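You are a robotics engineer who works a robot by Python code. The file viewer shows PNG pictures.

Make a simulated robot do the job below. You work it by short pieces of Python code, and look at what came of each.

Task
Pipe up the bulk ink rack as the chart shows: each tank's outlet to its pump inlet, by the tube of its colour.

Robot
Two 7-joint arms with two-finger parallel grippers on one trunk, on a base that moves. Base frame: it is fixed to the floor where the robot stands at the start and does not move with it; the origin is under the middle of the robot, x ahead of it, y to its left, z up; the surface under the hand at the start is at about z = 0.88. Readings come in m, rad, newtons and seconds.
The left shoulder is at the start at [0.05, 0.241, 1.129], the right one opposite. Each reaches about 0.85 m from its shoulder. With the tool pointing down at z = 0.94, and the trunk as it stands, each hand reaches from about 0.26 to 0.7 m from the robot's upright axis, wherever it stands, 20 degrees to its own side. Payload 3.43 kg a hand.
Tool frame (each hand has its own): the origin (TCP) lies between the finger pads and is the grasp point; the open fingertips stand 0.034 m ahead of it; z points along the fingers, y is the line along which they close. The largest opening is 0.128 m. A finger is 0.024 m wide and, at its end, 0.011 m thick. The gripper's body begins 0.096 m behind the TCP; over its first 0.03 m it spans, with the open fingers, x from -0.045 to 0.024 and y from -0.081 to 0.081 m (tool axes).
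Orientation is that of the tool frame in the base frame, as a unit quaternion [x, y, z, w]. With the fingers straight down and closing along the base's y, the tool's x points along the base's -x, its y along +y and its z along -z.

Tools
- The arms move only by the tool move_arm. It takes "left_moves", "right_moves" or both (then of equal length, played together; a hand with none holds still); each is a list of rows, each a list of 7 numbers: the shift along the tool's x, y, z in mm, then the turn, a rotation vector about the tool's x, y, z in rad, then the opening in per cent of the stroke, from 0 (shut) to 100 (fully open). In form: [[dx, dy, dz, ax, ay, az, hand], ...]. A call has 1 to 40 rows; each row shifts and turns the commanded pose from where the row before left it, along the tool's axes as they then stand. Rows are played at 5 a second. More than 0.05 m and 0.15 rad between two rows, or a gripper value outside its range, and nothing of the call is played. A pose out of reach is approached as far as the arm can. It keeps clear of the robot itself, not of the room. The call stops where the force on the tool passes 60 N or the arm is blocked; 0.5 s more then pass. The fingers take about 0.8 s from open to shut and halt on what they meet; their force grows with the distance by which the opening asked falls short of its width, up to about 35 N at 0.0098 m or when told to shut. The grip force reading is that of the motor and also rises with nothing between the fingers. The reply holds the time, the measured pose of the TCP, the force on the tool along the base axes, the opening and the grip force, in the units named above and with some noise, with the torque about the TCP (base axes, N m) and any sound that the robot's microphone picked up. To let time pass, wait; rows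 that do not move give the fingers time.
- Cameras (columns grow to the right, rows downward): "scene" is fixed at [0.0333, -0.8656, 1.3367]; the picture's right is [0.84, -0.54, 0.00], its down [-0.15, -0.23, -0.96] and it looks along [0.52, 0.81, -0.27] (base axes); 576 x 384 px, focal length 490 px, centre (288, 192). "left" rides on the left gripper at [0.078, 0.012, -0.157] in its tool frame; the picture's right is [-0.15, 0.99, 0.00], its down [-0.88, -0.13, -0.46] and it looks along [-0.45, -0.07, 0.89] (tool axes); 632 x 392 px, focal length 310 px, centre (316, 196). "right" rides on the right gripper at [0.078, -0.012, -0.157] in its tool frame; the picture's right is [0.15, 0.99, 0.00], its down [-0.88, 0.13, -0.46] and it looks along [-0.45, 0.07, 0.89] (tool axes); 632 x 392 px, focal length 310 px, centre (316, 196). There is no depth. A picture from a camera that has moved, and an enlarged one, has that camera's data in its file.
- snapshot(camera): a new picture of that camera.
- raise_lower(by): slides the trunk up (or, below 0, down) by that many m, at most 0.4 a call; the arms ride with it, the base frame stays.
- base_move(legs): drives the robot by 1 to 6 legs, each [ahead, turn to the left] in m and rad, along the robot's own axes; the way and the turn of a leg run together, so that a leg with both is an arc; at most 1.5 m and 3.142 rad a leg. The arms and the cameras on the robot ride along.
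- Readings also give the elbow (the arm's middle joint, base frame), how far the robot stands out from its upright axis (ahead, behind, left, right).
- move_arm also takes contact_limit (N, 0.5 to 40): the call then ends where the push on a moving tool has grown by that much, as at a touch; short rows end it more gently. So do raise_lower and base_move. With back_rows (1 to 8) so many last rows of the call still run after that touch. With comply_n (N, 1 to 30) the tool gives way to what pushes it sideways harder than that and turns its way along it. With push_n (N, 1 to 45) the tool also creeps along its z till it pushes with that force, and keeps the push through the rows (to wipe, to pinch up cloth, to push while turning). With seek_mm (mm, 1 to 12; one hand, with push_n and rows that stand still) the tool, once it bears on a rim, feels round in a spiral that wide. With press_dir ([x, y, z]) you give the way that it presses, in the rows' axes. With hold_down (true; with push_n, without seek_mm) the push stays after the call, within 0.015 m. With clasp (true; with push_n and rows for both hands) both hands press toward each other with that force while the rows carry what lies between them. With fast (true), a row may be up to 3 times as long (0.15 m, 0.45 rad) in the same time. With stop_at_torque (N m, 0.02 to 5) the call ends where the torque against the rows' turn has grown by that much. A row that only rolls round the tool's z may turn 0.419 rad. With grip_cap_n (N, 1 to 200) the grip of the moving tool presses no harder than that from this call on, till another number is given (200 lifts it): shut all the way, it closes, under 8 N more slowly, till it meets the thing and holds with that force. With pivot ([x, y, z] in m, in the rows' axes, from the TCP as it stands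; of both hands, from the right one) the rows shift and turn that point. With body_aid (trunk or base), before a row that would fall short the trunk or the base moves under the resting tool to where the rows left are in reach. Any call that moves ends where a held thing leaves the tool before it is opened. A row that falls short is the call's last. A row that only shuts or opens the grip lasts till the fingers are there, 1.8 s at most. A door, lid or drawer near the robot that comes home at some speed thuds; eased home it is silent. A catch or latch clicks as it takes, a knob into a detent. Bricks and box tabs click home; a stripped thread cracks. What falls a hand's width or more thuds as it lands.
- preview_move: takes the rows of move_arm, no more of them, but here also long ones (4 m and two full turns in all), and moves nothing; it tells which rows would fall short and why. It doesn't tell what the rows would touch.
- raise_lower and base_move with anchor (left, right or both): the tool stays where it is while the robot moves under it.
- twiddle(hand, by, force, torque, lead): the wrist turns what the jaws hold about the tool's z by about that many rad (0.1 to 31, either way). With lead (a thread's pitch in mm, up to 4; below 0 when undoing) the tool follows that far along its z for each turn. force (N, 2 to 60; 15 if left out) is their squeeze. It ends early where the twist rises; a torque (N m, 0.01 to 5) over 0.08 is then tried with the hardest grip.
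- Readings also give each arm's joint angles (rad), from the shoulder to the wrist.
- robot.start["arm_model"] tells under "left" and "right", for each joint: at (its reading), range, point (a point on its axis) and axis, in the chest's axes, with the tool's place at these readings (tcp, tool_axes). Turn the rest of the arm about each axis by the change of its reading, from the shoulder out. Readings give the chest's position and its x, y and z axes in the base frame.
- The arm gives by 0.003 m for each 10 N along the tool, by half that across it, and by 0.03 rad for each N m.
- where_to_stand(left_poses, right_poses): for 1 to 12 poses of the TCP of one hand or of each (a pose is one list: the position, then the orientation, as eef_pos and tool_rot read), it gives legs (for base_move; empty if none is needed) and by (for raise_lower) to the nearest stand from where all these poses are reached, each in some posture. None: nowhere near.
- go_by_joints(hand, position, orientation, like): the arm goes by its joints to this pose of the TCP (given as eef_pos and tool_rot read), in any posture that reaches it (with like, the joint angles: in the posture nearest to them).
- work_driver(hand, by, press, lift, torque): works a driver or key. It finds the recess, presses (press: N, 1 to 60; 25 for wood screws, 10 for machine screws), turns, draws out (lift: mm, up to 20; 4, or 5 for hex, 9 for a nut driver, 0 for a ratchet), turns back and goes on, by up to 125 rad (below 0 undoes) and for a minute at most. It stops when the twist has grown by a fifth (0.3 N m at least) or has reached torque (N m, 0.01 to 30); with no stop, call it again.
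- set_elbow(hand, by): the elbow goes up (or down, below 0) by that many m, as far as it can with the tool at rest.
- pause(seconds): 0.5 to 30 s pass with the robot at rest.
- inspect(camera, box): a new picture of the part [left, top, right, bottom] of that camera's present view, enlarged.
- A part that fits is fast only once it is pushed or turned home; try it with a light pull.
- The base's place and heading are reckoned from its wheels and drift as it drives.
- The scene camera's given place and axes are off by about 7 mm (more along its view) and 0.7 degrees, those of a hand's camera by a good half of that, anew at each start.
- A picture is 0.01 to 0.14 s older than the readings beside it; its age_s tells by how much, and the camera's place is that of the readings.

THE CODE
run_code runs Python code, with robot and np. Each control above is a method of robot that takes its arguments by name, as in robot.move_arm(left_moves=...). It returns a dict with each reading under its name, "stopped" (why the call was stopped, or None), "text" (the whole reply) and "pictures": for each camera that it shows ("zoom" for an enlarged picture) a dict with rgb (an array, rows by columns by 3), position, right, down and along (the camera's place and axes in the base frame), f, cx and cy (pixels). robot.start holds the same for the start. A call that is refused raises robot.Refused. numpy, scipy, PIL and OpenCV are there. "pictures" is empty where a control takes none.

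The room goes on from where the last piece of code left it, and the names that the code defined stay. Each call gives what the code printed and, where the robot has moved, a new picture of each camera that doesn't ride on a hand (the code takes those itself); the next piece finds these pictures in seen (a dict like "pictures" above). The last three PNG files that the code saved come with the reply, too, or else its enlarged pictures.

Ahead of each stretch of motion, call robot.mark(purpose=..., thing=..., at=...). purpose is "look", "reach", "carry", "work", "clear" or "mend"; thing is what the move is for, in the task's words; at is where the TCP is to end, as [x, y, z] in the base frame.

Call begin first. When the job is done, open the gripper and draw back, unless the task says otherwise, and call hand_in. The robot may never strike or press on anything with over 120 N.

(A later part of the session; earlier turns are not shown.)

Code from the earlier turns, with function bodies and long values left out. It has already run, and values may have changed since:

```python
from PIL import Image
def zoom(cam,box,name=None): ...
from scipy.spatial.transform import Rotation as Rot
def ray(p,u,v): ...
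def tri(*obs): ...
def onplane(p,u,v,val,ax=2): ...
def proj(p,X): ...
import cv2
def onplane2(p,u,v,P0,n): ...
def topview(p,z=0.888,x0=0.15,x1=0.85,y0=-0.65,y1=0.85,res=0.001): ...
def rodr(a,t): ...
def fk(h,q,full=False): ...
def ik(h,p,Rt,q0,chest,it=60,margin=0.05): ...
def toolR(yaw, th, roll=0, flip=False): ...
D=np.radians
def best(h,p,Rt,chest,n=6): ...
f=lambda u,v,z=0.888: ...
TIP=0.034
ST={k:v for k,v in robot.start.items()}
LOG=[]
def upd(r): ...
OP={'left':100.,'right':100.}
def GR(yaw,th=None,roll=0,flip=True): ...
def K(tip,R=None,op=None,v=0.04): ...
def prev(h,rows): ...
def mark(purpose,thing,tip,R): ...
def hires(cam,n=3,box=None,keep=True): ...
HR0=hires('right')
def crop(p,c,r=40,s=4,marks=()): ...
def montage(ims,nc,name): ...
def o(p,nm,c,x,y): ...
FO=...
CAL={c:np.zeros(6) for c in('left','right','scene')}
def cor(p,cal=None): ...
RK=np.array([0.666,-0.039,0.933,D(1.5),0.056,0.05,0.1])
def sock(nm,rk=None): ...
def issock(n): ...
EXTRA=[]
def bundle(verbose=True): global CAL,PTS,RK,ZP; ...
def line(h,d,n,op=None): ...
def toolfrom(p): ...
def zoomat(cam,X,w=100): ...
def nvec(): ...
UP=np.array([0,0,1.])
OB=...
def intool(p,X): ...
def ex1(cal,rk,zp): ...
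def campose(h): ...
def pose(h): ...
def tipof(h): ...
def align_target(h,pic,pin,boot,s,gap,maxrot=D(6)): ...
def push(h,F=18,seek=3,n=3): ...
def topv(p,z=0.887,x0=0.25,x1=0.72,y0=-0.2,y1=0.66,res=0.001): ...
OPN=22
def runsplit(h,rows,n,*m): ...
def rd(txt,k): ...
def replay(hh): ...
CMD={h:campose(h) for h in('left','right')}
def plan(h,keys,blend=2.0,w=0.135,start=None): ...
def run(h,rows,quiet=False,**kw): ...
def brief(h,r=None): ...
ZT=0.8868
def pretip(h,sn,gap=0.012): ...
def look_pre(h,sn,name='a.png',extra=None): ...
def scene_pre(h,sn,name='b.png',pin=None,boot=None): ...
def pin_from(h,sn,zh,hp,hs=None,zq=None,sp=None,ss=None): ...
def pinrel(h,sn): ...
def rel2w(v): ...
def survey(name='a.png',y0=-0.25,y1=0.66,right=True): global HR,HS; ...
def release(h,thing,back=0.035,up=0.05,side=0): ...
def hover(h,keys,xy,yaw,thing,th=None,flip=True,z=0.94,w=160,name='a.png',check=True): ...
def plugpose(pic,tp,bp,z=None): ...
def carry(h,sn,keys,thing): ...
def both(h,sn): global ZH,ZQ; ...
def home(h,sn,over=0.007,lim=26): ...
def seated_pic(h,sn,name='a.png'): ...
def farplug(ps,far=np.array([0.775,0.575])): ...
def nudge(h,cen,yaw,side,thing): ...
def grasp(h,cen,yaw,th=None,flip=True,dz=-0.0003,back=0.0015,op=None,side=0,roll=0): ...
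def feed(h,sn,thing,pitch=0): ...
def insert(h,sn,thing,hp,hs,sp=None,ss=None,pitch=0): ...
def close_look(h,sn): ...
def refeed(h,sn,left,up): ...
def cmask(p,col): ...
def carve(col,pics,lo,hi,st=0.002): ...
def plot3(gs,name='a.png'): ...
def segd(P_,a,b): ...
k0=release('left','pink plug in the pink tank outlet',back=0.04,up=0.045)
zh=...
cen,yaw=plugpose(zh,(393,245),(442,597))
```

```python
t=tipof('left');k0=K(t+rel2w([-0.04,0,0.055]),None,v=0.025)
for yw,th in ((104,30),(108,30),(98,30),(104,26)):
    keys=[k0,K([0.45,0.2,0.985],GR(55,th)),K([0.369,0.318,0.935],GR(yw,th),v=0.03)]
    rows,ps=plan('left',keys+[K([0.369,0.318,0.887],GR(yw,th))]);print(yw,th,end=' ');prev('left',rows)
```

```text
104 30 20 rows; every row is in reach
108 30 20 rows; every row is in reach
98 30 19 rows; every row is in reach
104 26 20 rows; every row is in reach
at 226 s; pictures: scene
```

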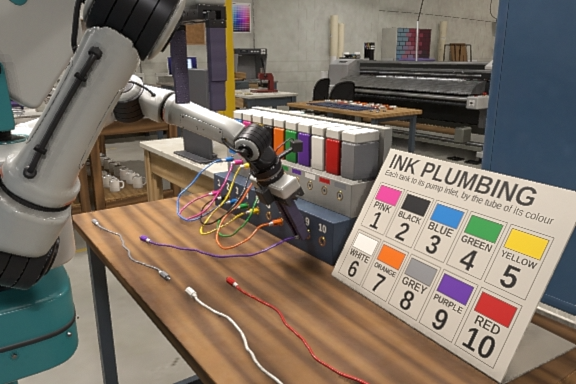

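```python
k0=release('left','purple plug in pump inlet 9',back=0.04,up=0.055)
zh=hover('left',[k0,K([0.445,0.19,0.985],GR(55))],[0.369,0.318],104,'purple tube, free plug',z=0.935)
```

```text
left t=231.5 tip=[0.3671 0.3167 0.9359] yaw=104.1 th=30.1 roll=-0.2 F=[0.1, -0.4, 0.4] op=0.0286 gf=0.2 q=[ 2.3  0.6 -2.4  2.  -1.2  1.6  2.9] cz=1.1297
at 232 s; pictures: scene, a.png
```

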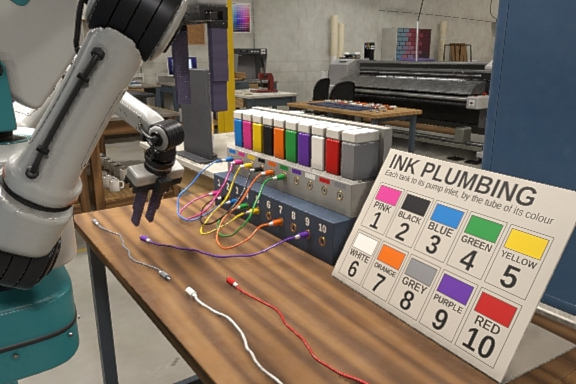

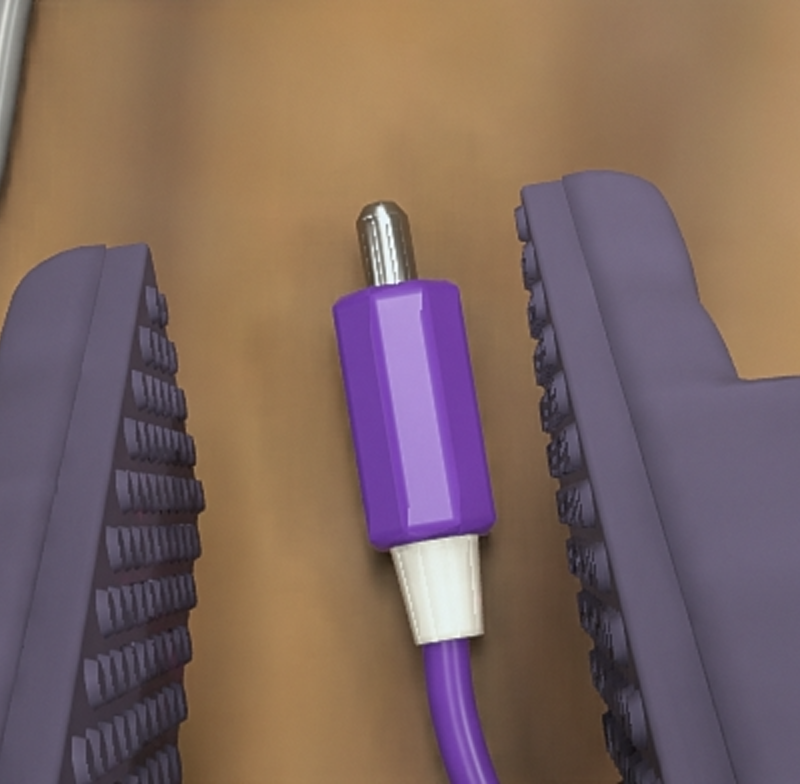

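```python
cen,yaw=plugpose(zh,(380,202),(450,639))
zg=grasp('left',cen,yaw)
carry('left','T7',lambda t,tp:[K(t+[0.01,-0.01,0.045],GR(yaw-10),v=0.025),K([0.50,0.19,1.02],GR(35)),K(tp-nvec()*0.05+[0,0.0,0.015],GR(3),v=0.035)],'purple tube to the purple tank outlet')
```

```text
plug [0.3703 0.3167 0.8866] 105.5 len 0.0453
left t=233.8 tip=[0.3713 0.3133 0.886 ] yaw=105.6 th=29.9 roll=0.1 F=[-0.2, 1.3, 0.1] op=0.0124 gf=34.5 q=[ 2.2  0.6 -2.3  2.  -1.3  1.6  3. ] cz=1.1281
e1 [-2.2734 -0.9087  3.2689] tip err [ 0.5794 -1.9906 -0.5068] held [ 0.022  -0.      0.0471]
left t=238.0 tip=[0.6812 0.1279 1.0284] yaw=1.6 th=30.1 roll=0.2 F=[0.0, 0.3, -0.5] op=0.0125 gf=34.6 q=[ 2.   0.3 -1.9  1.2 -1.5  1.2  0.9] cz=1.1302
pred pin,boot,sock [[250.0, 174.0], [332.0, 790.0], [200.0, 45.0]]
scene pred [[295.0, 211.0], [31.0, 259.0], [341.0, 191.0]]
at 238 s; pictures: scene, a.png
```

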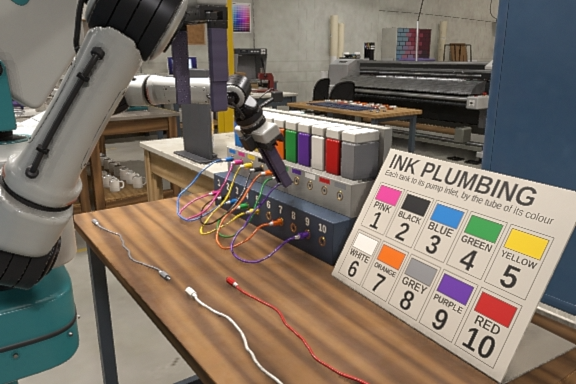

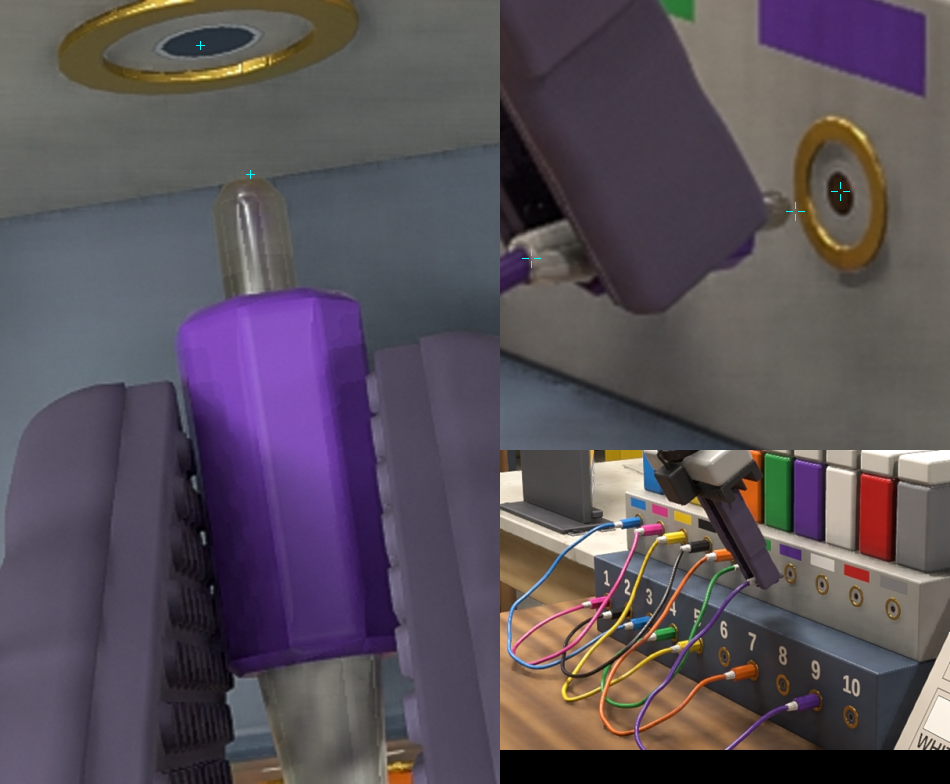

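```python
ok=insert('left','T7','purple plug into the purple tank outlet',(248,180),(208,41),(286,206),(341,193))
survey('b.png',y0=-0.55,y1=0.6)
```

```text
pin rel sock: along -10.5 left -1.5 up -0.0
at mouth [-2.4688  1.293   0.6827]
fed [1.7114 0.1776 0.2676] [-3.6, -0.1, 0.4] 
left t=242.0 tip=[0.7004 0.1305 1.0281] yaw=1.4 th=29.0 roll=0.2 F=[-14.0, -0.2, 0.2] op=0.0124 gf=35.0 q=[ 2.   0.3 -1.9  1.  -1.5  1.2  0.8] cz=1.1293
  >> heard: snap
home [ 8.808   0.4864 -0.7241]
SNAP
at 242 s; pictures: scene, a.png, b.png
```

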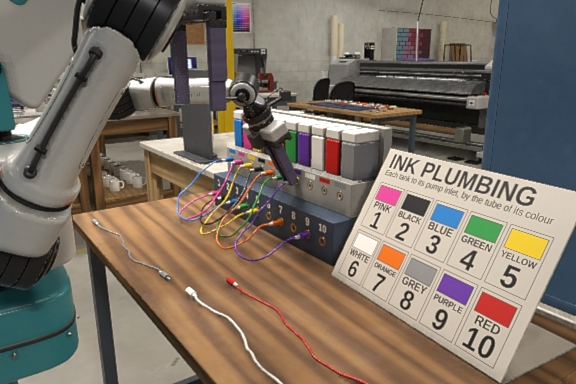

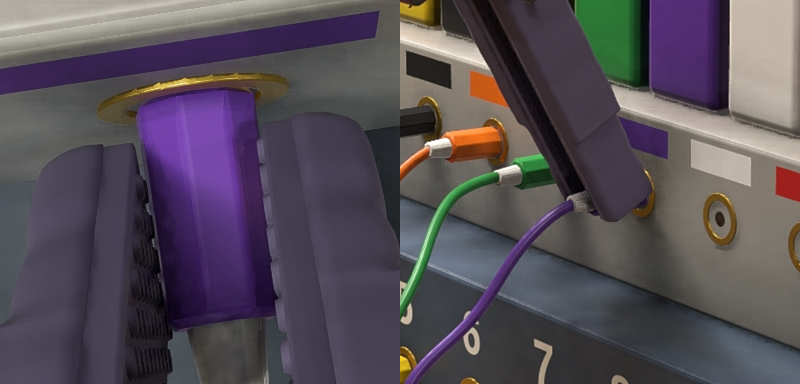

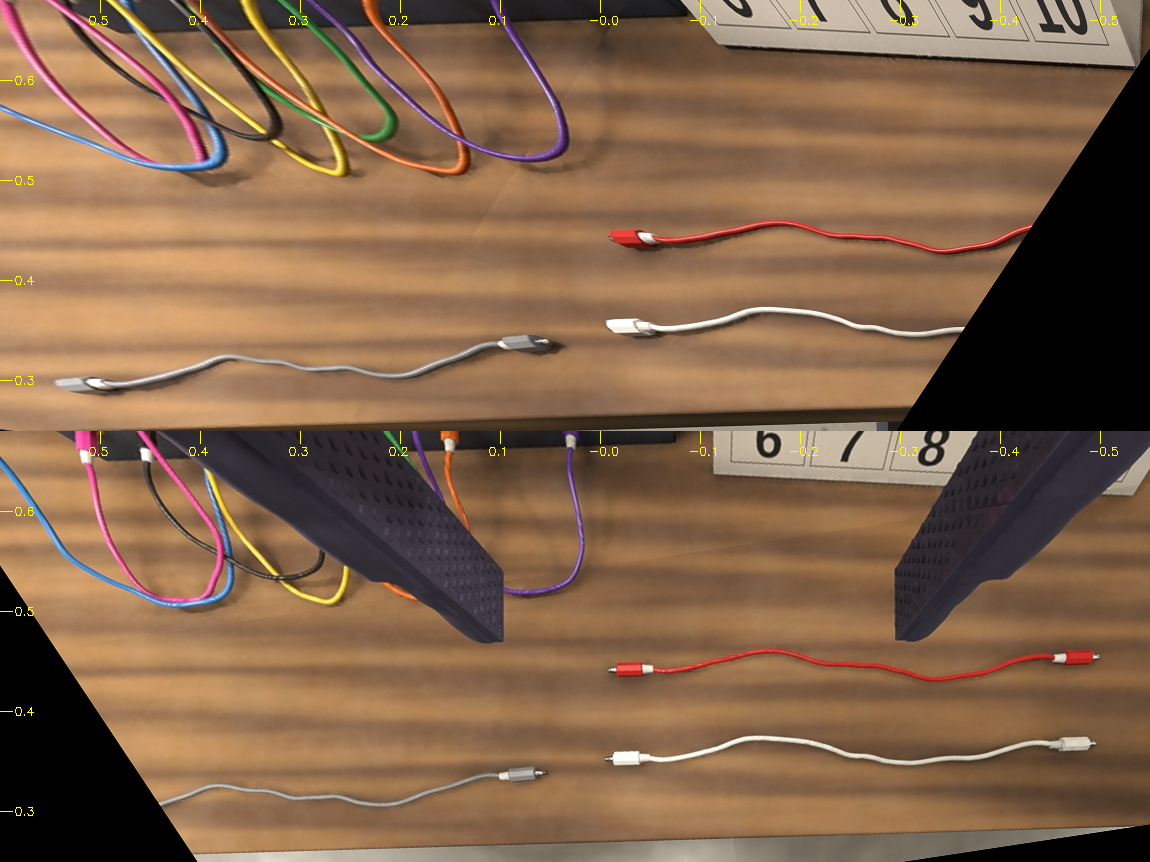

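```python
k0=release('left','purple plug in the purple tank outlet',back=0.04,up=0.045)
zh=hover('left',[k0,K([0.47,0.10,1.0],GR(-52))],[0.336,0.079],-86,'grey tube, right plug',z=0.935)
```

```text
left t=246.9 tip=[0.3432 0.0769 0.9313] yaw=-85.9 th=29.9 roll=-1.0 F=[0.2, 0.5, 0.3] op=0.0286 gf=0.1 q=[ 1.9  1.  -1.8  2.3 -1.3  1.  -0.3] cz=1.1297
at 247 s; pictures: scene, a.png
```

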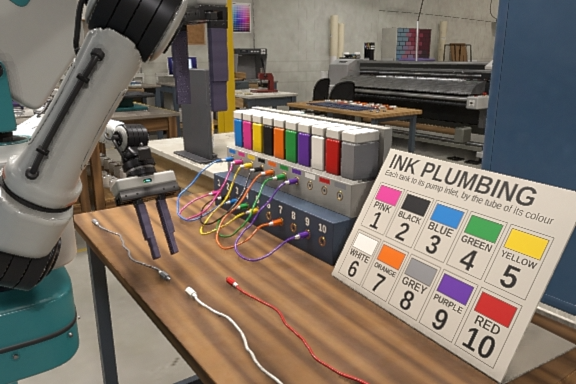

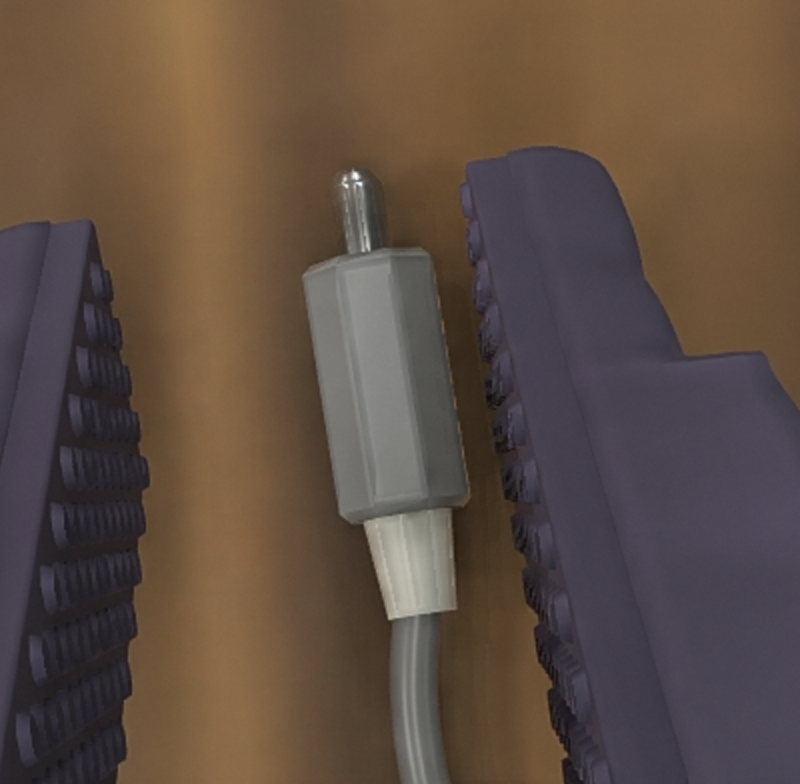

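```python
print(LOG[-1][3]);print(CMD['left'][0]+TIP*CMD['left'][1][:,2],tipof('left'))
cen,yaw=plugpose(zh,(352,169),(422,614))
rows,_=plan('left',[K(np.r_[cen[:2],0.888],GR(yaw),v=0.015)]);prev('left',rows)
r=upd(robot.pause(seconds=0.5));brief('left')
```

```text
clock: 246.9
left_eef_pos: [0.3424, 0.0924, 0.9605]
left_tool_rot: [0.705, -0.66, 0.195, 0.171]
left_ft_force: [0.2, 0.5, 0.3]
left_ft_torque: [0.0, 0.01, 0.03]
left_opening: 0.0286
left_finger_force: 0.1
left_joint angles: [1.901, 1.0, -1.791, 2.306, -1.285, 0.986, -0.264]
left_elbow: [0.2268, 0.4935, 1.1855]
right_eef_pos: [0.3531, -0.12, 1.2936]
right_tool_rot: [0.0, 1.0, 0.001, 0.0]
right_ft_force: [0.6, -0.2, -0.2]
right_ft_torque: [0.02, 0.01, -0.01]
right_opening: 0.1278
right_finger_force: 0.0
right_joint angles: [2.648, 0.367, -1.827, 1.26, -0.637, 2.011, -2.161]
right_elbow: [0.1953, -0.3332, 1.3873]
left joints allow a turn about the tool's z of: [2.793, -3.665]
trunk travel left (down, up): [-0.3, 0.101]
robot x, y, heading: [0.0014, 0.0003, -0.003]
stands out: [0.403, 0.28, 0.554, 0.404]
chest position: [-0.0006, 0.0003, 1.1297]
chest axes: [[1.0, 0.0, 0.0], [0.0, 1.0, -0.0001], [0.0, 0.0001, 1.0]]
[0.3382 0.0784 0.9339] [0.3432 0.0769 0.9313]
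plug [0.3377 0.0777 0.8866] -84.7 len 0.0452
6 rows; every row is in reach
left t=247.4 tip=[0.3434 0.0768 0.9312] yaw=-85.8 th=29.9 roll=-0.9 F=[-0.4, 0.6, 0.6] op=0.0286 gf=0.2 q=[ 1.9  1.  -1.8  2.3 -1.3  1.  -0.3] cz=1.1297
at 247 s; pictures: scene
```

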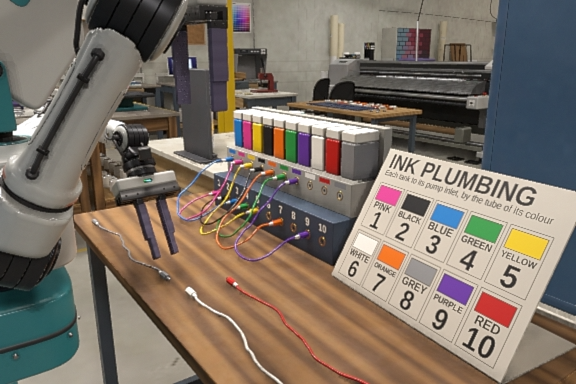

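```python
Rg=GR(-86);CMD['left']=(np.array([0.336,0.079,0.935])-TIP*Rg[:,2],Rg)
R=GR(-89,None,-3.5);t=np.r_[cen[:2],ZT+0.0005]
q,e=ik('left',t-TIP*R[:,2],R,ST['left_joint angles'],np.array(ST['chest position']));print(q)
rows,_=plan('left',[K(t+UP*0.015+[0,0.0015,0],R,v=0.015)],blend=1.5);run('left',rows)
if np.linalg.norm(tipof('left')-(t+UP*0.015+[0,0.0015,0]))<0.0035:
    zg=grasp('left',cen,-89,roll=-3.5,dz=0.0004);Image.fromarray(zg['rgb']).save('a.png')
```

```text
[ 1.486   0.9951 -1.509   2.2403 -1.3848  1.1133 -0.3446]
left t=248.6 tip=[0.3461 0.0773 0.8984] yaw=-88.7 th=30.0 roll=2.7 F=[0.9, 0.5, -0.7] op=0.0286 gf=0.1 q=[ 1.8  1.  -1.8  2.2 -1.3  1.  -0.4] cz=1.1297
at 249 s; pictures: scene
```

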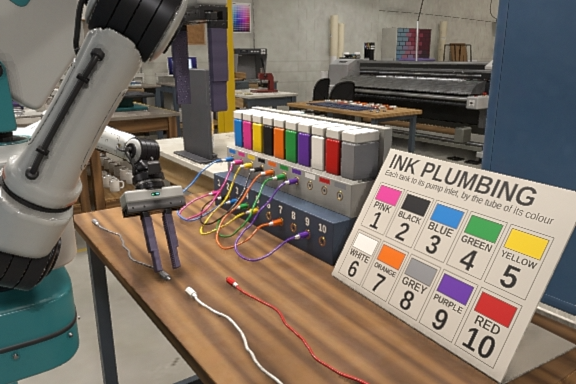

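```python
print(CMD['left'][0]+TIP*CMD['left'][1][:,2],tipof('left'))
zh=zoomat('left',cen,160);Image.fromarray(cv2.resize(zh['rgb'],None,fx=2,fy=2,interpolation=cv2.INTER_CUBIC)[:,232:1032]).save('a.png')
c=cor(zh);a=np.array([np.cos(D(yaw)),np.sin(D(yaw)),0]);print(proj(c,cen+a*0.022)*2-[232,0],proj(c,cen-a*0.023)*2-[232,0])
for h,rows,kw,txt in LOG[-5:]: print(len(rows),kw,[l for l in txt.split('\n') if not l.startswith(('clock','left_','right_','trunk travel','robot x','stands out','chest ','left joints'))])
```

```text
[0.3461 0.0773 0.8984] [0.3461 0.0773 0.8984]
[353.3321 148.6966] [458.9002 654.5246]
5 {'contact_limit': 6} []
9 {'contact_limit': 26} ['heard: snap']
3 {} []
17 {} []
4 {} []
at 249 s; pictures: a.png
```

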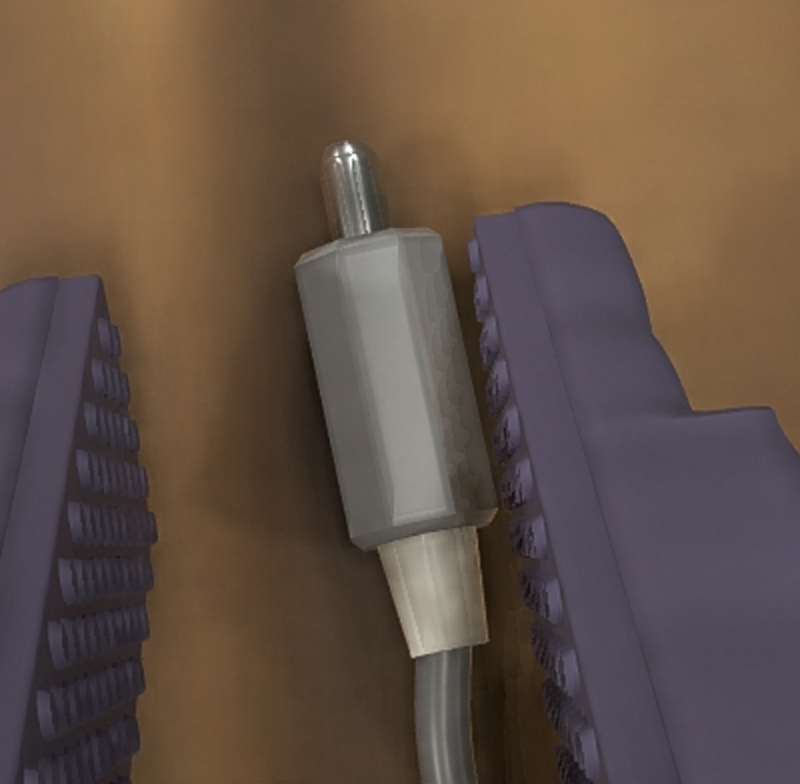

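```python
cen,yaw=plugpose(zh,(344,141),(451,650))
zg=grasp('left',cen,-86,roll=-1.5,dz=0.0)
Image.fromarray(zg['rgb']).save('b.png')
carry('left','P8',lambda t,tp:[K(t+[0.015,0,0.05],GR(-80),v=0.025),K([0.49,0.06,0.98],GR(-15)),K([0.585,0.068,0.965],GR(1),v=0.035)],'grey tube to pump inlet 8')
```

```text
plug [0.3384 0.0771 0.8866] -84.6 len 0.0453
left t=250.4 tip=[0.337  0.0793 0.8866] yaw=-86.0 th=30.2 roll=1.4 F=[-0.9, -0.4, 0.9] op=0.0128 gf=35.0 q=[ 1.8  1.  -1.8  2.3 -1.4  0.9 -0.3] cz=1.1297
e1 [-0.6471 -0.9105  2.468 ] tip err [-1.3011  0.6607 -0.1906] held [ 0.0205 -0.      0.047 ]
left t=254.7 tip=[0.6338 0.0731 0.9298] yaw=1.4 th=29.8 roll=-0.2 F=[-0.3, 0.3, -0.7] op=0.0127 gf=34.9 q=[ 1.9  0.3 -1.9  1.4 -1.7  1.1  1.2] cz=1.1279
pred pin,boot,sock [[250.0, 176.0], [332.0, 791.0], [233.0, 44.0]]
scene pred [[296.0, 208.0], [20.0, 272.0], [354.0, 191.0]]
at 255 s; pictures: scene, b.png, a.png
```

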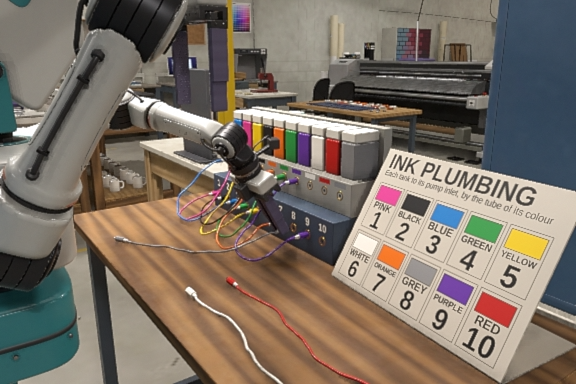

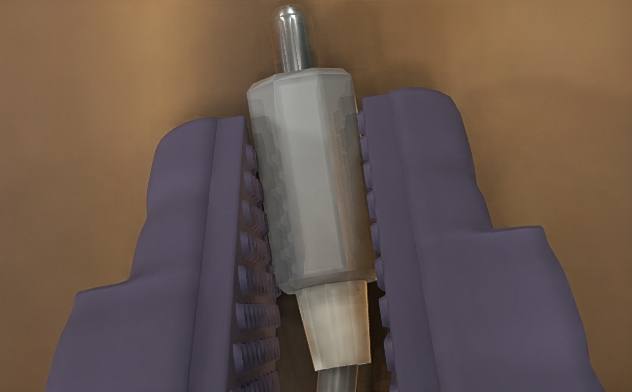

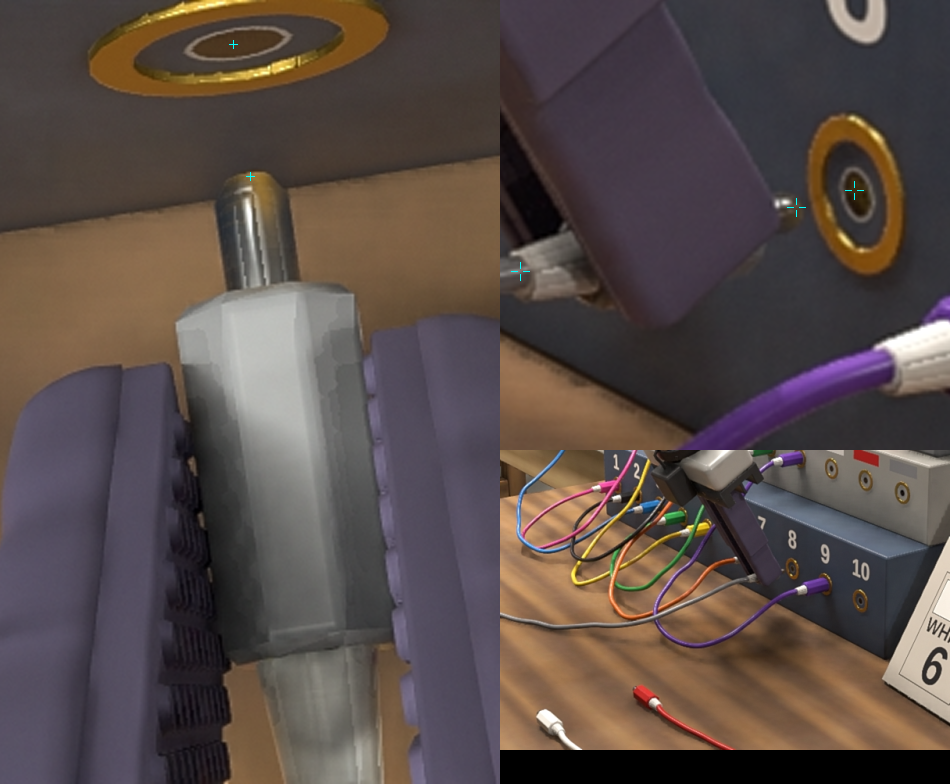

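```python
ok=insert('left','P8','grey plug into pump inlet 8',(249,175),(238,44),(299,210),(356,194))
survey('b.png',y0=-0.15,y1=0.62)
```

```text
pin rel sock: along -9.5 left 0.6 up -0.5
at mouth [-3.6698  1.7326  0.6246]
fed [ 2.1224 -0.3485 -1.285 ] [-2.3, 0.8, -0.1] 
left t=258.7 tip=[0.6536 0.072  0.931 ] yaw=1.5 th=28.9 roll=-0.2 F=[-14.0, 1.5, 1.2] op=0.0127 gf=35.2 q=[ 1.9  0.3 -1.9  1.3 -1.7  1.1  1.1] cz=1.1285
  >> heard: snap
home [10.243  -1.0645  0.2535]
SNAP
at 259 s; pictures: scene, a.png, b.png
```

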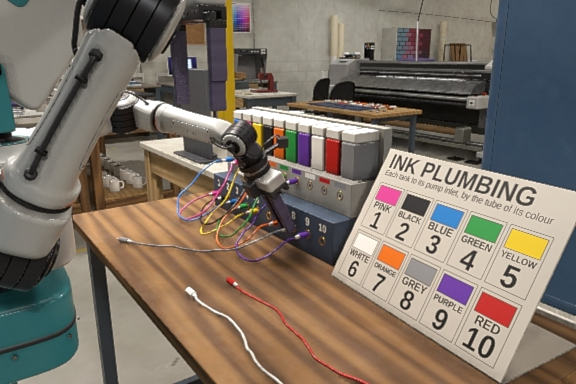

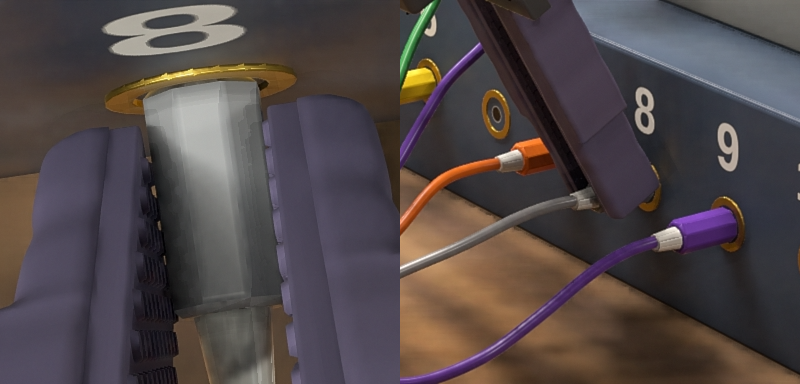

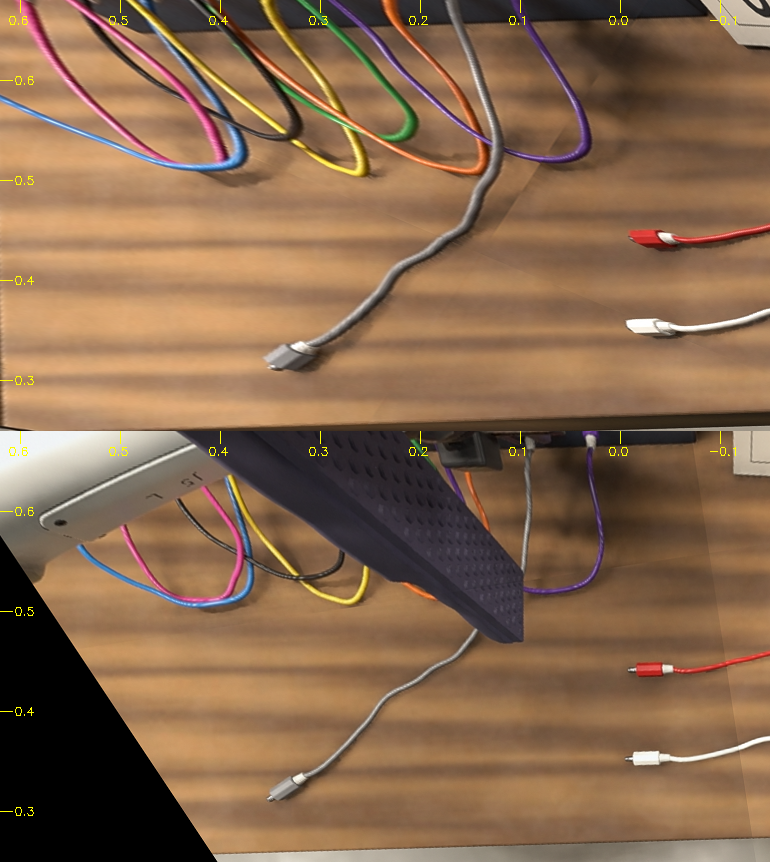

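```python
t=tipof('left');k0=K(t+rel2w([-0.04,0,0.06]),None,v=0.025)
for yw,th,ro in ((124,30,0),(118,30,0),(112,30,0),(106,30,0),(124,25,0),(118,25,0)):
    keys=[k0,K([0.44,0.22,0.985],GR(60,th)),K([0.323,0.335,0.935],GR(yw,th,ro),v=0.03)]
    rows,ps=plan('left',keys+[K([0.323,0.335,0.887],GR(yw,th,ro))]);print(yw,th,ro,len(rows),robot.preview_move(left_moves=rows)['text'][:170])
CMD['right']=campose('right')
rows,ps=plan('right',[K([0.441,-0.03,0.935],GR(89),OPN,v=0.04),K([0.441,-0.03,0.887],GR(89))]);prev('right',rows)
```

```text
124 30 0 23 left hand would fall short: row 21, 22 (row 21: joint 3, 7 at its end (1 is at the shoulder); short by 0.019 m and 0.07 rad; another posture of the arm reaches the last p
118 30 0 22 left hand would fall short: row 20, 21 (row 20: joint 3, 7 at its end (1 is at the shoulder); short by 0.005 m and 0.017 rad; another posture of the arm reaches the last 
112 30 0 21 left hand would fall short: row 20 (row 20: joint 3, 7 at its end (1 is at the shoulder); short by 0.008 m and 0.017 rad; another posture of the arm reaches the last pose
106 30 0 20 every row is in reach
124 25 0 23 left hand would fall short: row 21, 22 (row 21: joint 3, 7 at its end (1 is at the shoulder); short by 0.016 m and 0.052 rad; another posture of the arm reaches the last 
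118 25 0 22 left hand would fall short: row 21 (row 21: joint 3, 7 at its end (1 is at the shoulder); short by 0.022 m and 0.017 rad; another posture of the arm reaches the last pose
16 rows; every row is in reach
at 259 s; pictures: scene
```

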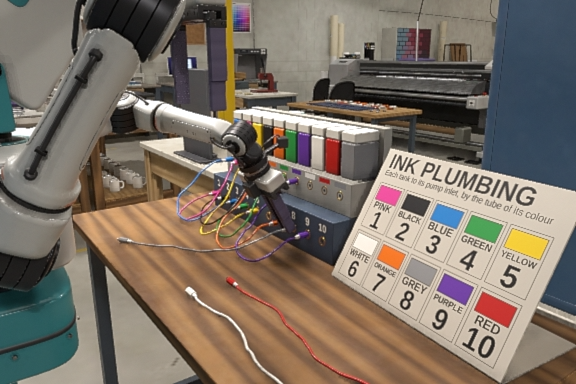

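```python
def run2(lrows,rrows):
    n=max(len(lrows),len(rrows));pad=lambda rows:rows+[[0,0,0,0,0,0,rows[-1][6]]]*(n-len(rows))
    L_,R2_=pad(lrows),pad(rrows)
    t=robot.preview_move(left_moves=L_,right_moves=R2_)['text']
    if 'every row is in reach' not in t: print(t);raise Exception('reach')
    r=upd(robot.move_arm(left_moves=L_,right_moves=R2_))
    for h,rows in(('left',L_),('right',R2_)):
        LOG.append((h,rows,{},r['text']));OP[h]=rows[-1][6];p,R=CMD[h]
        for w in rows: p=p+R@np.array(w[:3])/1000;R=R@Rot.from_rotvec(w[3:6]).as_matrix()
        pm,Rm=campose(h);g=1 if (r['stopped'] or np.linalg.norm(pm-p)>0.004) else 0.3
        CMD[h]=(p+g*(pm-p),Rot.from_rotvec(g*Rot.from_matrix(Rm@R.T).as_rotvec()).as_matrix()@R);brief(h,r)
    return r
def steps(rows,start):
    # keep changes of the opening above 3 mm a step
    cur=start;end=rows[-1][6]
    for w in rows:
        if abs(w[6]-end)<3.5: cur=end
        elif abs(w[6]-cur)>=3.5: cur=w[6]
        w[6]=cur
    return rows
Rb=GR(124,flip=False)
lk=[K([0.46,0.20,0.99],GR(150,12,0,False)),K([0.323,0.335,0.935],Rb,v=0.03)]
rows,_=plan('left',[k0]+lk+[K([0.323,0.335,0.887],Rb)]);prev('left',rows)
rows,_=plan('left',[k0,K([0.45,0.20,0.99],GR(-30,0)),K([0.323,0.335,0.935],Rb,v=0.03),K([0.323,0.335,0.887],Rb)]);prev('left',rows)
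```

```text
20 rows; every row is in reach
19 rows; every row is in reach
at 259 s; pictures: scene
```

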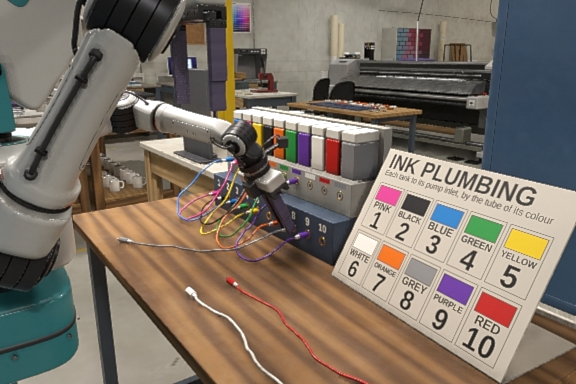

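```python
k0=release('left','grey plug in pump inlet 8',back=0.045,up=0.07)
lrows,_=plan('left',[k0,K([0.45,0.19,1.0],GR(-30,0)),K([0.323,0.335,0.935],Rb,v=0.03)])
rrows,_=plan('right',[K([0.441,-0.03,0.935],GR(89),OPN,v=0.025)],w=0.125);rrows=steps(rrows,100)
mark('reach','red tube, left plug',[0.441,-0.03,0.887],GR(89))
run2(lrows,rrows)
HR1=hires('right',3);Image.fromarray(cv2.resize(HR1['rgb'],None,fx=0.6,fy=0.6,interpolation=cv2.INTER_AREA)).save('b.png')
zh=zoomat('right',[0.441,-0.03,0.887],160);Image.fromarray(cv2.resize(zh['rgb'],None,fx=2,fy=2,interpolation=cv2.INTER_CUBIC)[:,232:1032]).save('a.png')
```

```text
left t=263.9 tip=[0.3231 0.3344 0.9343] yaw=124.0 th=30.1 roll=-0.0 F=[0.0, -0.2, -0.4] op=0.0287 gf=0.1 q=[ 2.1  0.9 -2.1  2.  -1.3  1.9  0.1] cz=1.1304
right t=263.9 tip=[ 0.4411 -0.0314  0.9345] yaw=88.8 th=29.9 roll=0.1 F=[-0.6, -0.1, 0.0] op=0.0283 gf=0.0 q=[ 2.2  0.5 -2.3  1.9 -0.7  0.7 -0.8] cz=1.1304
at 264 s; pictures: scene, b.png, a.png
```

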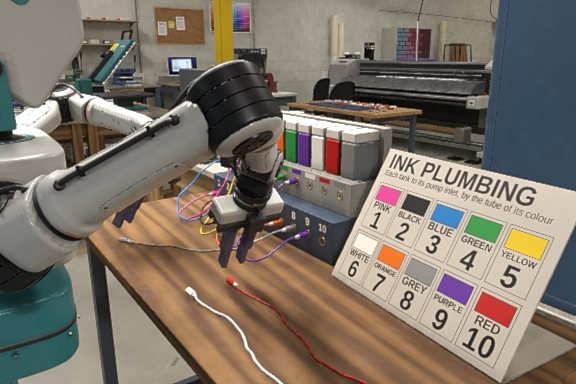

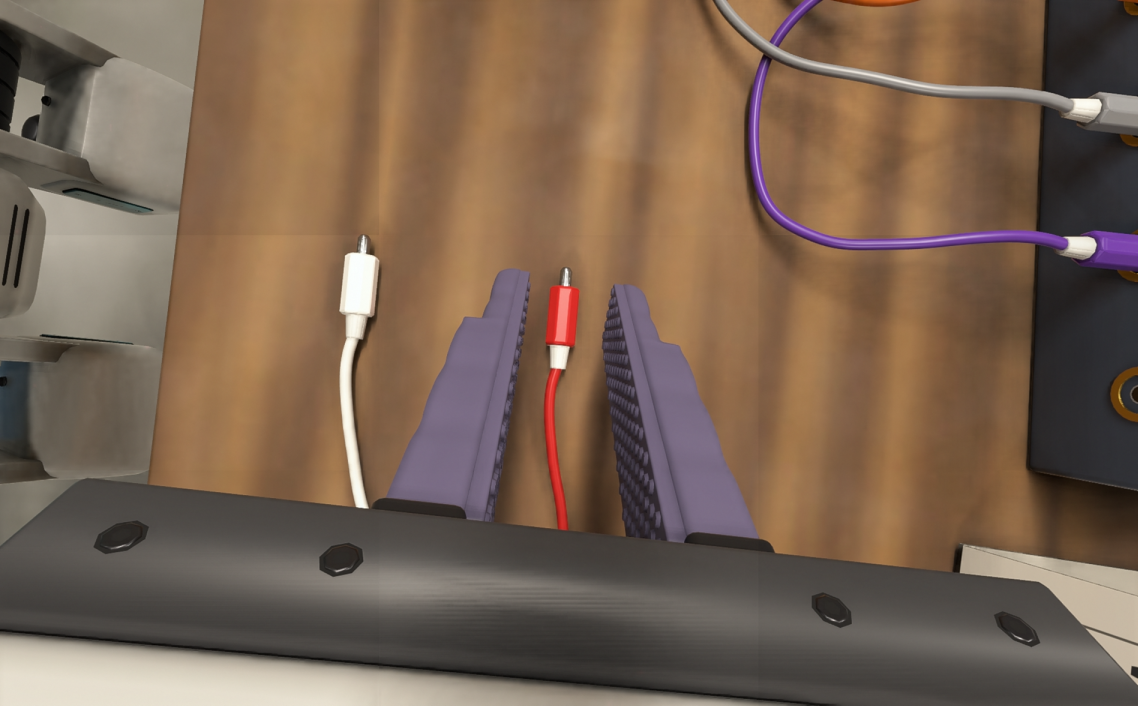

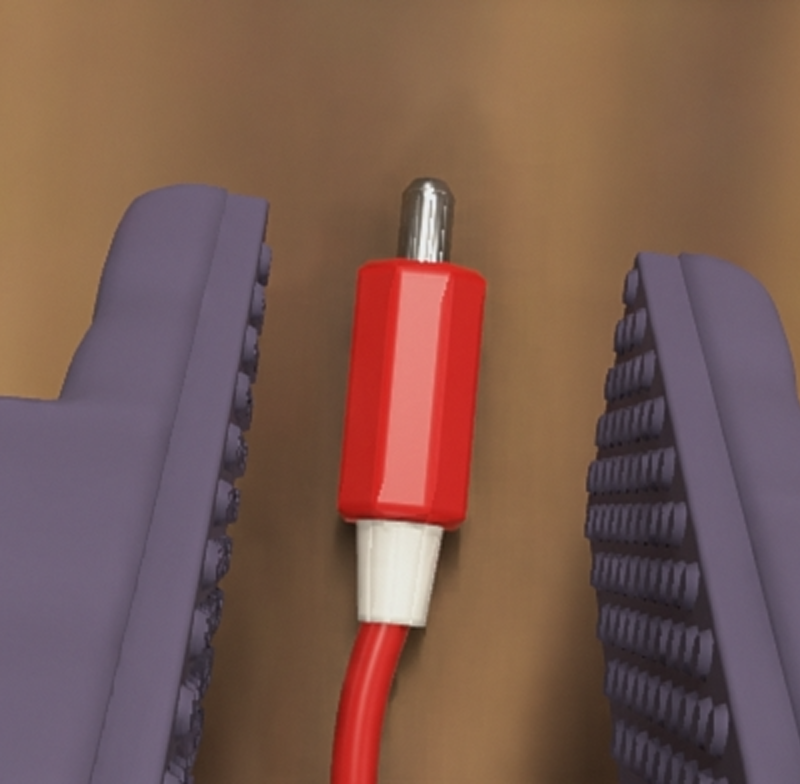

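```python
pts=[(HR0,640,421),(HR0,640,522),(HR0,1254,509),(HR0,1225,600),(HR1,943,445),(HR1,606,391),(HR1,1716,780)]
montage([crop(p,(u,v),20,4,[(u,v)]) for p,u,v in pts],7,'a.png')
```

```text
at 264 s; pictures: a.png
```

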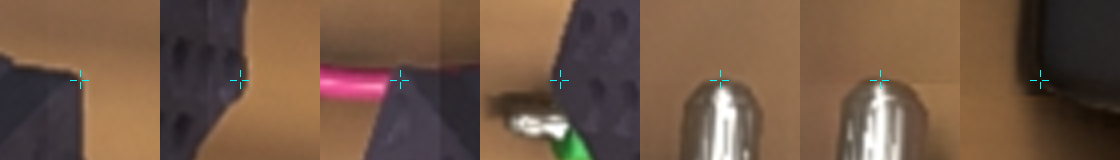

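```python
HR1['tool']=toolfrom(HR1)
FO+=[(HR0,[0.012,-0.064,0.034],640.5,420,0.0015),(HR0,[-0.012,-0.064,0.034],641,525,0.0015),(HR0,[0.012,0.064,0.034],1253,507,0.0015),(HR0,[-0.012,0.064,0.034],1223,602,0.0015)]
OB+=[(HR1,'redLt',943.3,445.3),(HR1,'whiLt',605.8,391)]
keep=(CAL['left'].copy(),CAL['scene'].copy(),RK.copy(),ZP)
def ex2(cal,rk,zp):
    c=cor(zh,cal);p,R=zh['tool'];m=[]
    for u,v in((267,200),(640,253)):
        o_,d=ray(c,(u+232)/2,v/2);o_=R.T@(o_-p);d=R.T@d;m.append(o_+d*(0.033-o_[2])/d[2])
    return [(m[0][1]+m[1][1])/2/0.0004]
zh_red=zh
EXTRA[:]=[ex1,ex2];bundle();EXTRA[:]=[ex1]
CAL['left'],CAL['scene'],RK,ZP=keep
cen,yaw=plugpose(zh,(428,179),(391,623))
zg=grasp('right',cen,yaw,dz=0.0)
Image.fromarray(zg['rgb']).save('b.png')
carry('right','P10',lambda t,tp:[K(t+[0.005,-0.005,0.045],GR(82),v=0.025),K([0.54,-0.055,0.95],GR(22),v=0.03),K(tp-nvec()*0.035+[0,-0.005,0.006],GR(3),v=0.03)],'red tube to pump inlet 10')
```

```text
left [-3.6858 -1.9224  5.3579] [0.0375 0.0178 0.3403] sd [0.3964 0.7181 0.6903]
right [ 1.0228 -1.5849  7.2265] [-0.0612  0.0771 -0.1111] sd [0.4699 0.705  1.2398]
scene [-4.5875 -2.0775 -4.4793] [-0.0872  0.5508  0.1578] sd [2.4045 2.0381 2.7997]
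rack [ 0.6704 -0.0376  0.9294  0.0288  0.0558  0.0502  0.0998] 1.6492649366024383 sd [0.43   0.4168 0.7682 1.5719 0.0938 0.6047 0.5211] zp 0.8867421458242626 0.5305832374203847 rms 0.5445078393385968
[('l', 'redLt', [-3.0, -0.1])] [-0.7 -0.1 -0.8  0.6 -0.1 -0.7  0.4  0.1  0.1 -0.4  0.1 -0.1 -0.4 -0.5 -0.6 -0. ]
plug [ 0.4423 -0.029   0.8866] 91.5 len 0.0451
right t=266.1 tip=[ 0.444  -0.0309  0.8861] yaw=91.4 th=30.1 roll=0.1 F=[-1.0, -0.2, 0.3] op=0.0124 gf=34.9 q=[ 2.1  0.6 -2.2  1.8 -0.8  0.7 -0.8] cz=1.1282
e1 [ 1.0385 -1.3524 -0.2779] tip err [ 1.6666 -0.4184 -0.6959] held [ 0.0205 -0.      0.0464]
right t=269.8 tip=[ 0.6374 -0.0413  0.9303] yaw=1.5 th=29.6 roll=0.3 F=[-0.8, 0.1, 0.2] op=0.0124 gf=34.5 q=[ 2.   0.1 -2.2  1.4 -1.5  0.9  1.2] cz=1.13
pred pin,boot,sock [[251.0, 183.0], [170.0, 806.0], [233.0, 45.0]]
scene pred [[299.0, 206.0], [13.0, 280.0], [347.0, 187.0]]
at 270 s; pictures: scene, b.png, a.png
```

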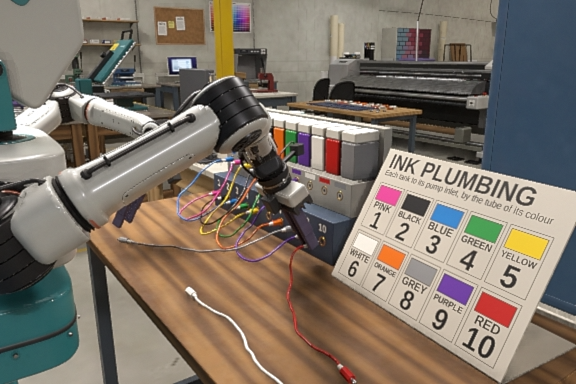

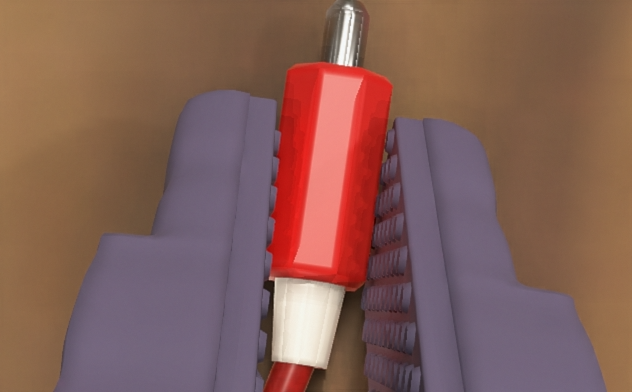

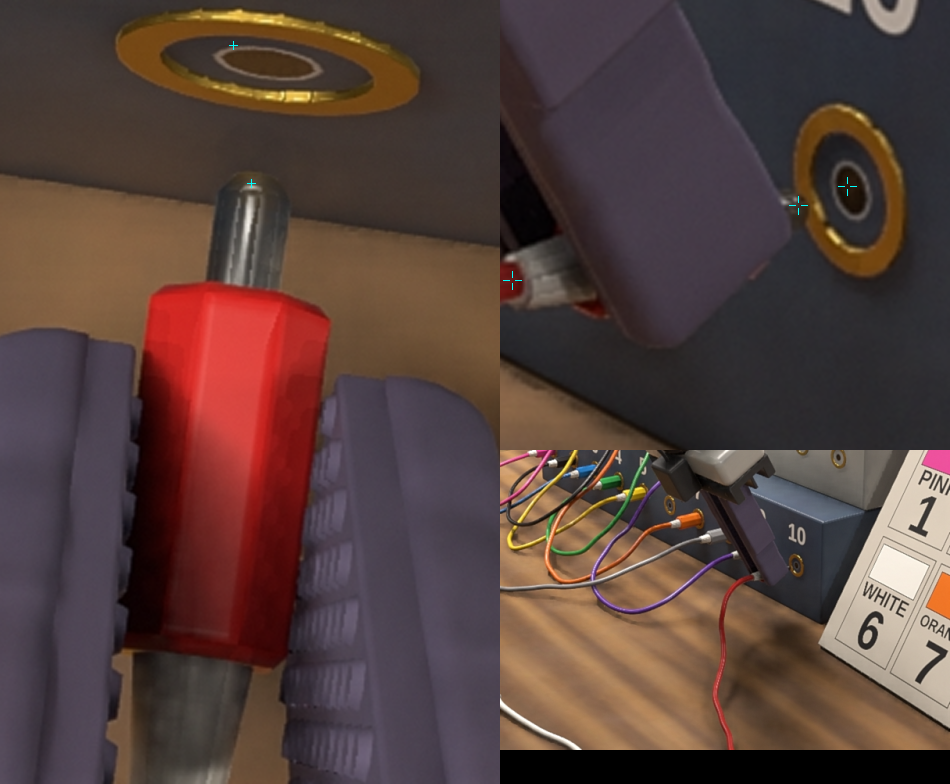

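```python
ok=insert('right','P10','red plug into pump inlet 10',(254,175),(268,63),(303,206),(351,190))
HS=hires('scene',3,box=[200,230,450,384],keep=False);Image.fromarray(topv(HS,x0=0.25,x1=0.68,y0=-0.55,y1=0.1)).save('b.png')
```

```text
pin rel sock: along -8.1 left -0.0 up -0.3
at mouth [-2.3575  1.0966 -3.8138]
fed [ 1.6106  1.3634 -0.3257] [-2.5, 1.3, -0.1] 
right t=273.8 tip=[ 0.6544 -0.0398  0.9293] yaw=1.5 th=28.9 roll=0.3 F=[-15.8, -2.7, 2.7] op=0.0124 gf=35.7 q=[ 2.   0.1 -2.2  1.2 -1.4  1.   1.1] cz=1.1292
  >> heard: snap
home [ 8.97    0.9783 -1.6826]
SNAP
at 274 s; pictures: scene, a.png, b.png
```

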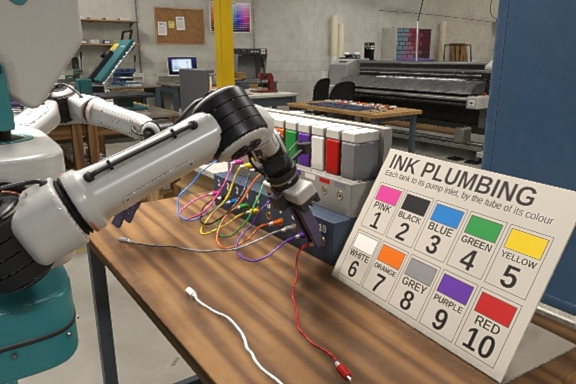

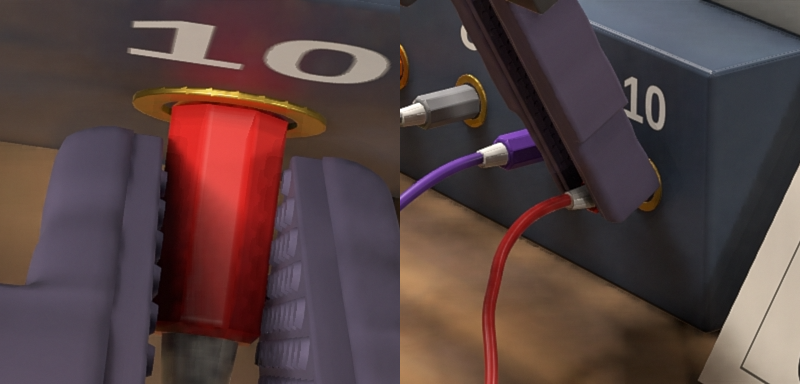

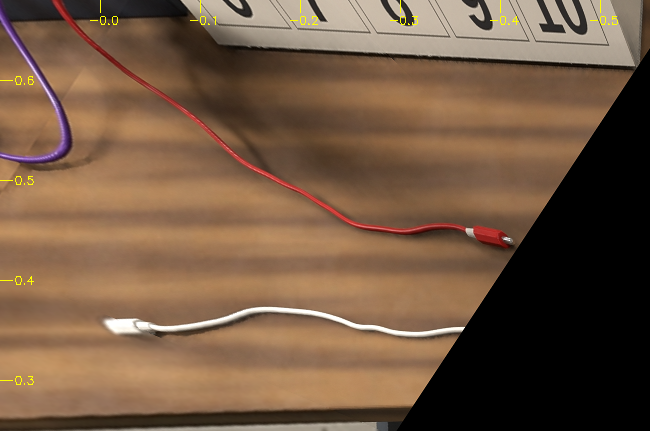

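```python
t=tipof('right');k0=K(t+rel2w([-0.045,0,0.05]),None,v=0.025)
ks=[K([0.48,-0.25,0.975],GR(-62))]
rows,_=plan('right',[k0]+ks+[K([0.443,-0.389,0.935],GR(-103)),K([0.443,-0.389,0.887],GR(-103))]);rr=prev('right',rows)
assert 'every row is in reach' in rr['text']
k0=release('right','red plug in pump inlet 10',back=0.045,up=0.05)
zh=hover('right',[k0]+ks,[0.443,-0.389],-103,'red tube, free plug',z=0.935)
```

```text
20 rows; every row is in reach
right t=279.2 tip=[ 0.4437 -0.3893  0.9335] yaw=-103.1 th=29.7 roll=0.2 F=[-0.1, 0.0, -0.1] op=0.0287 gf=0.0 q=[ 2.2  0.7 -2.3  1.7 -1.4  1.7  2.6] cz=1.1272
at 279 s; pictures: scene, a.png
```

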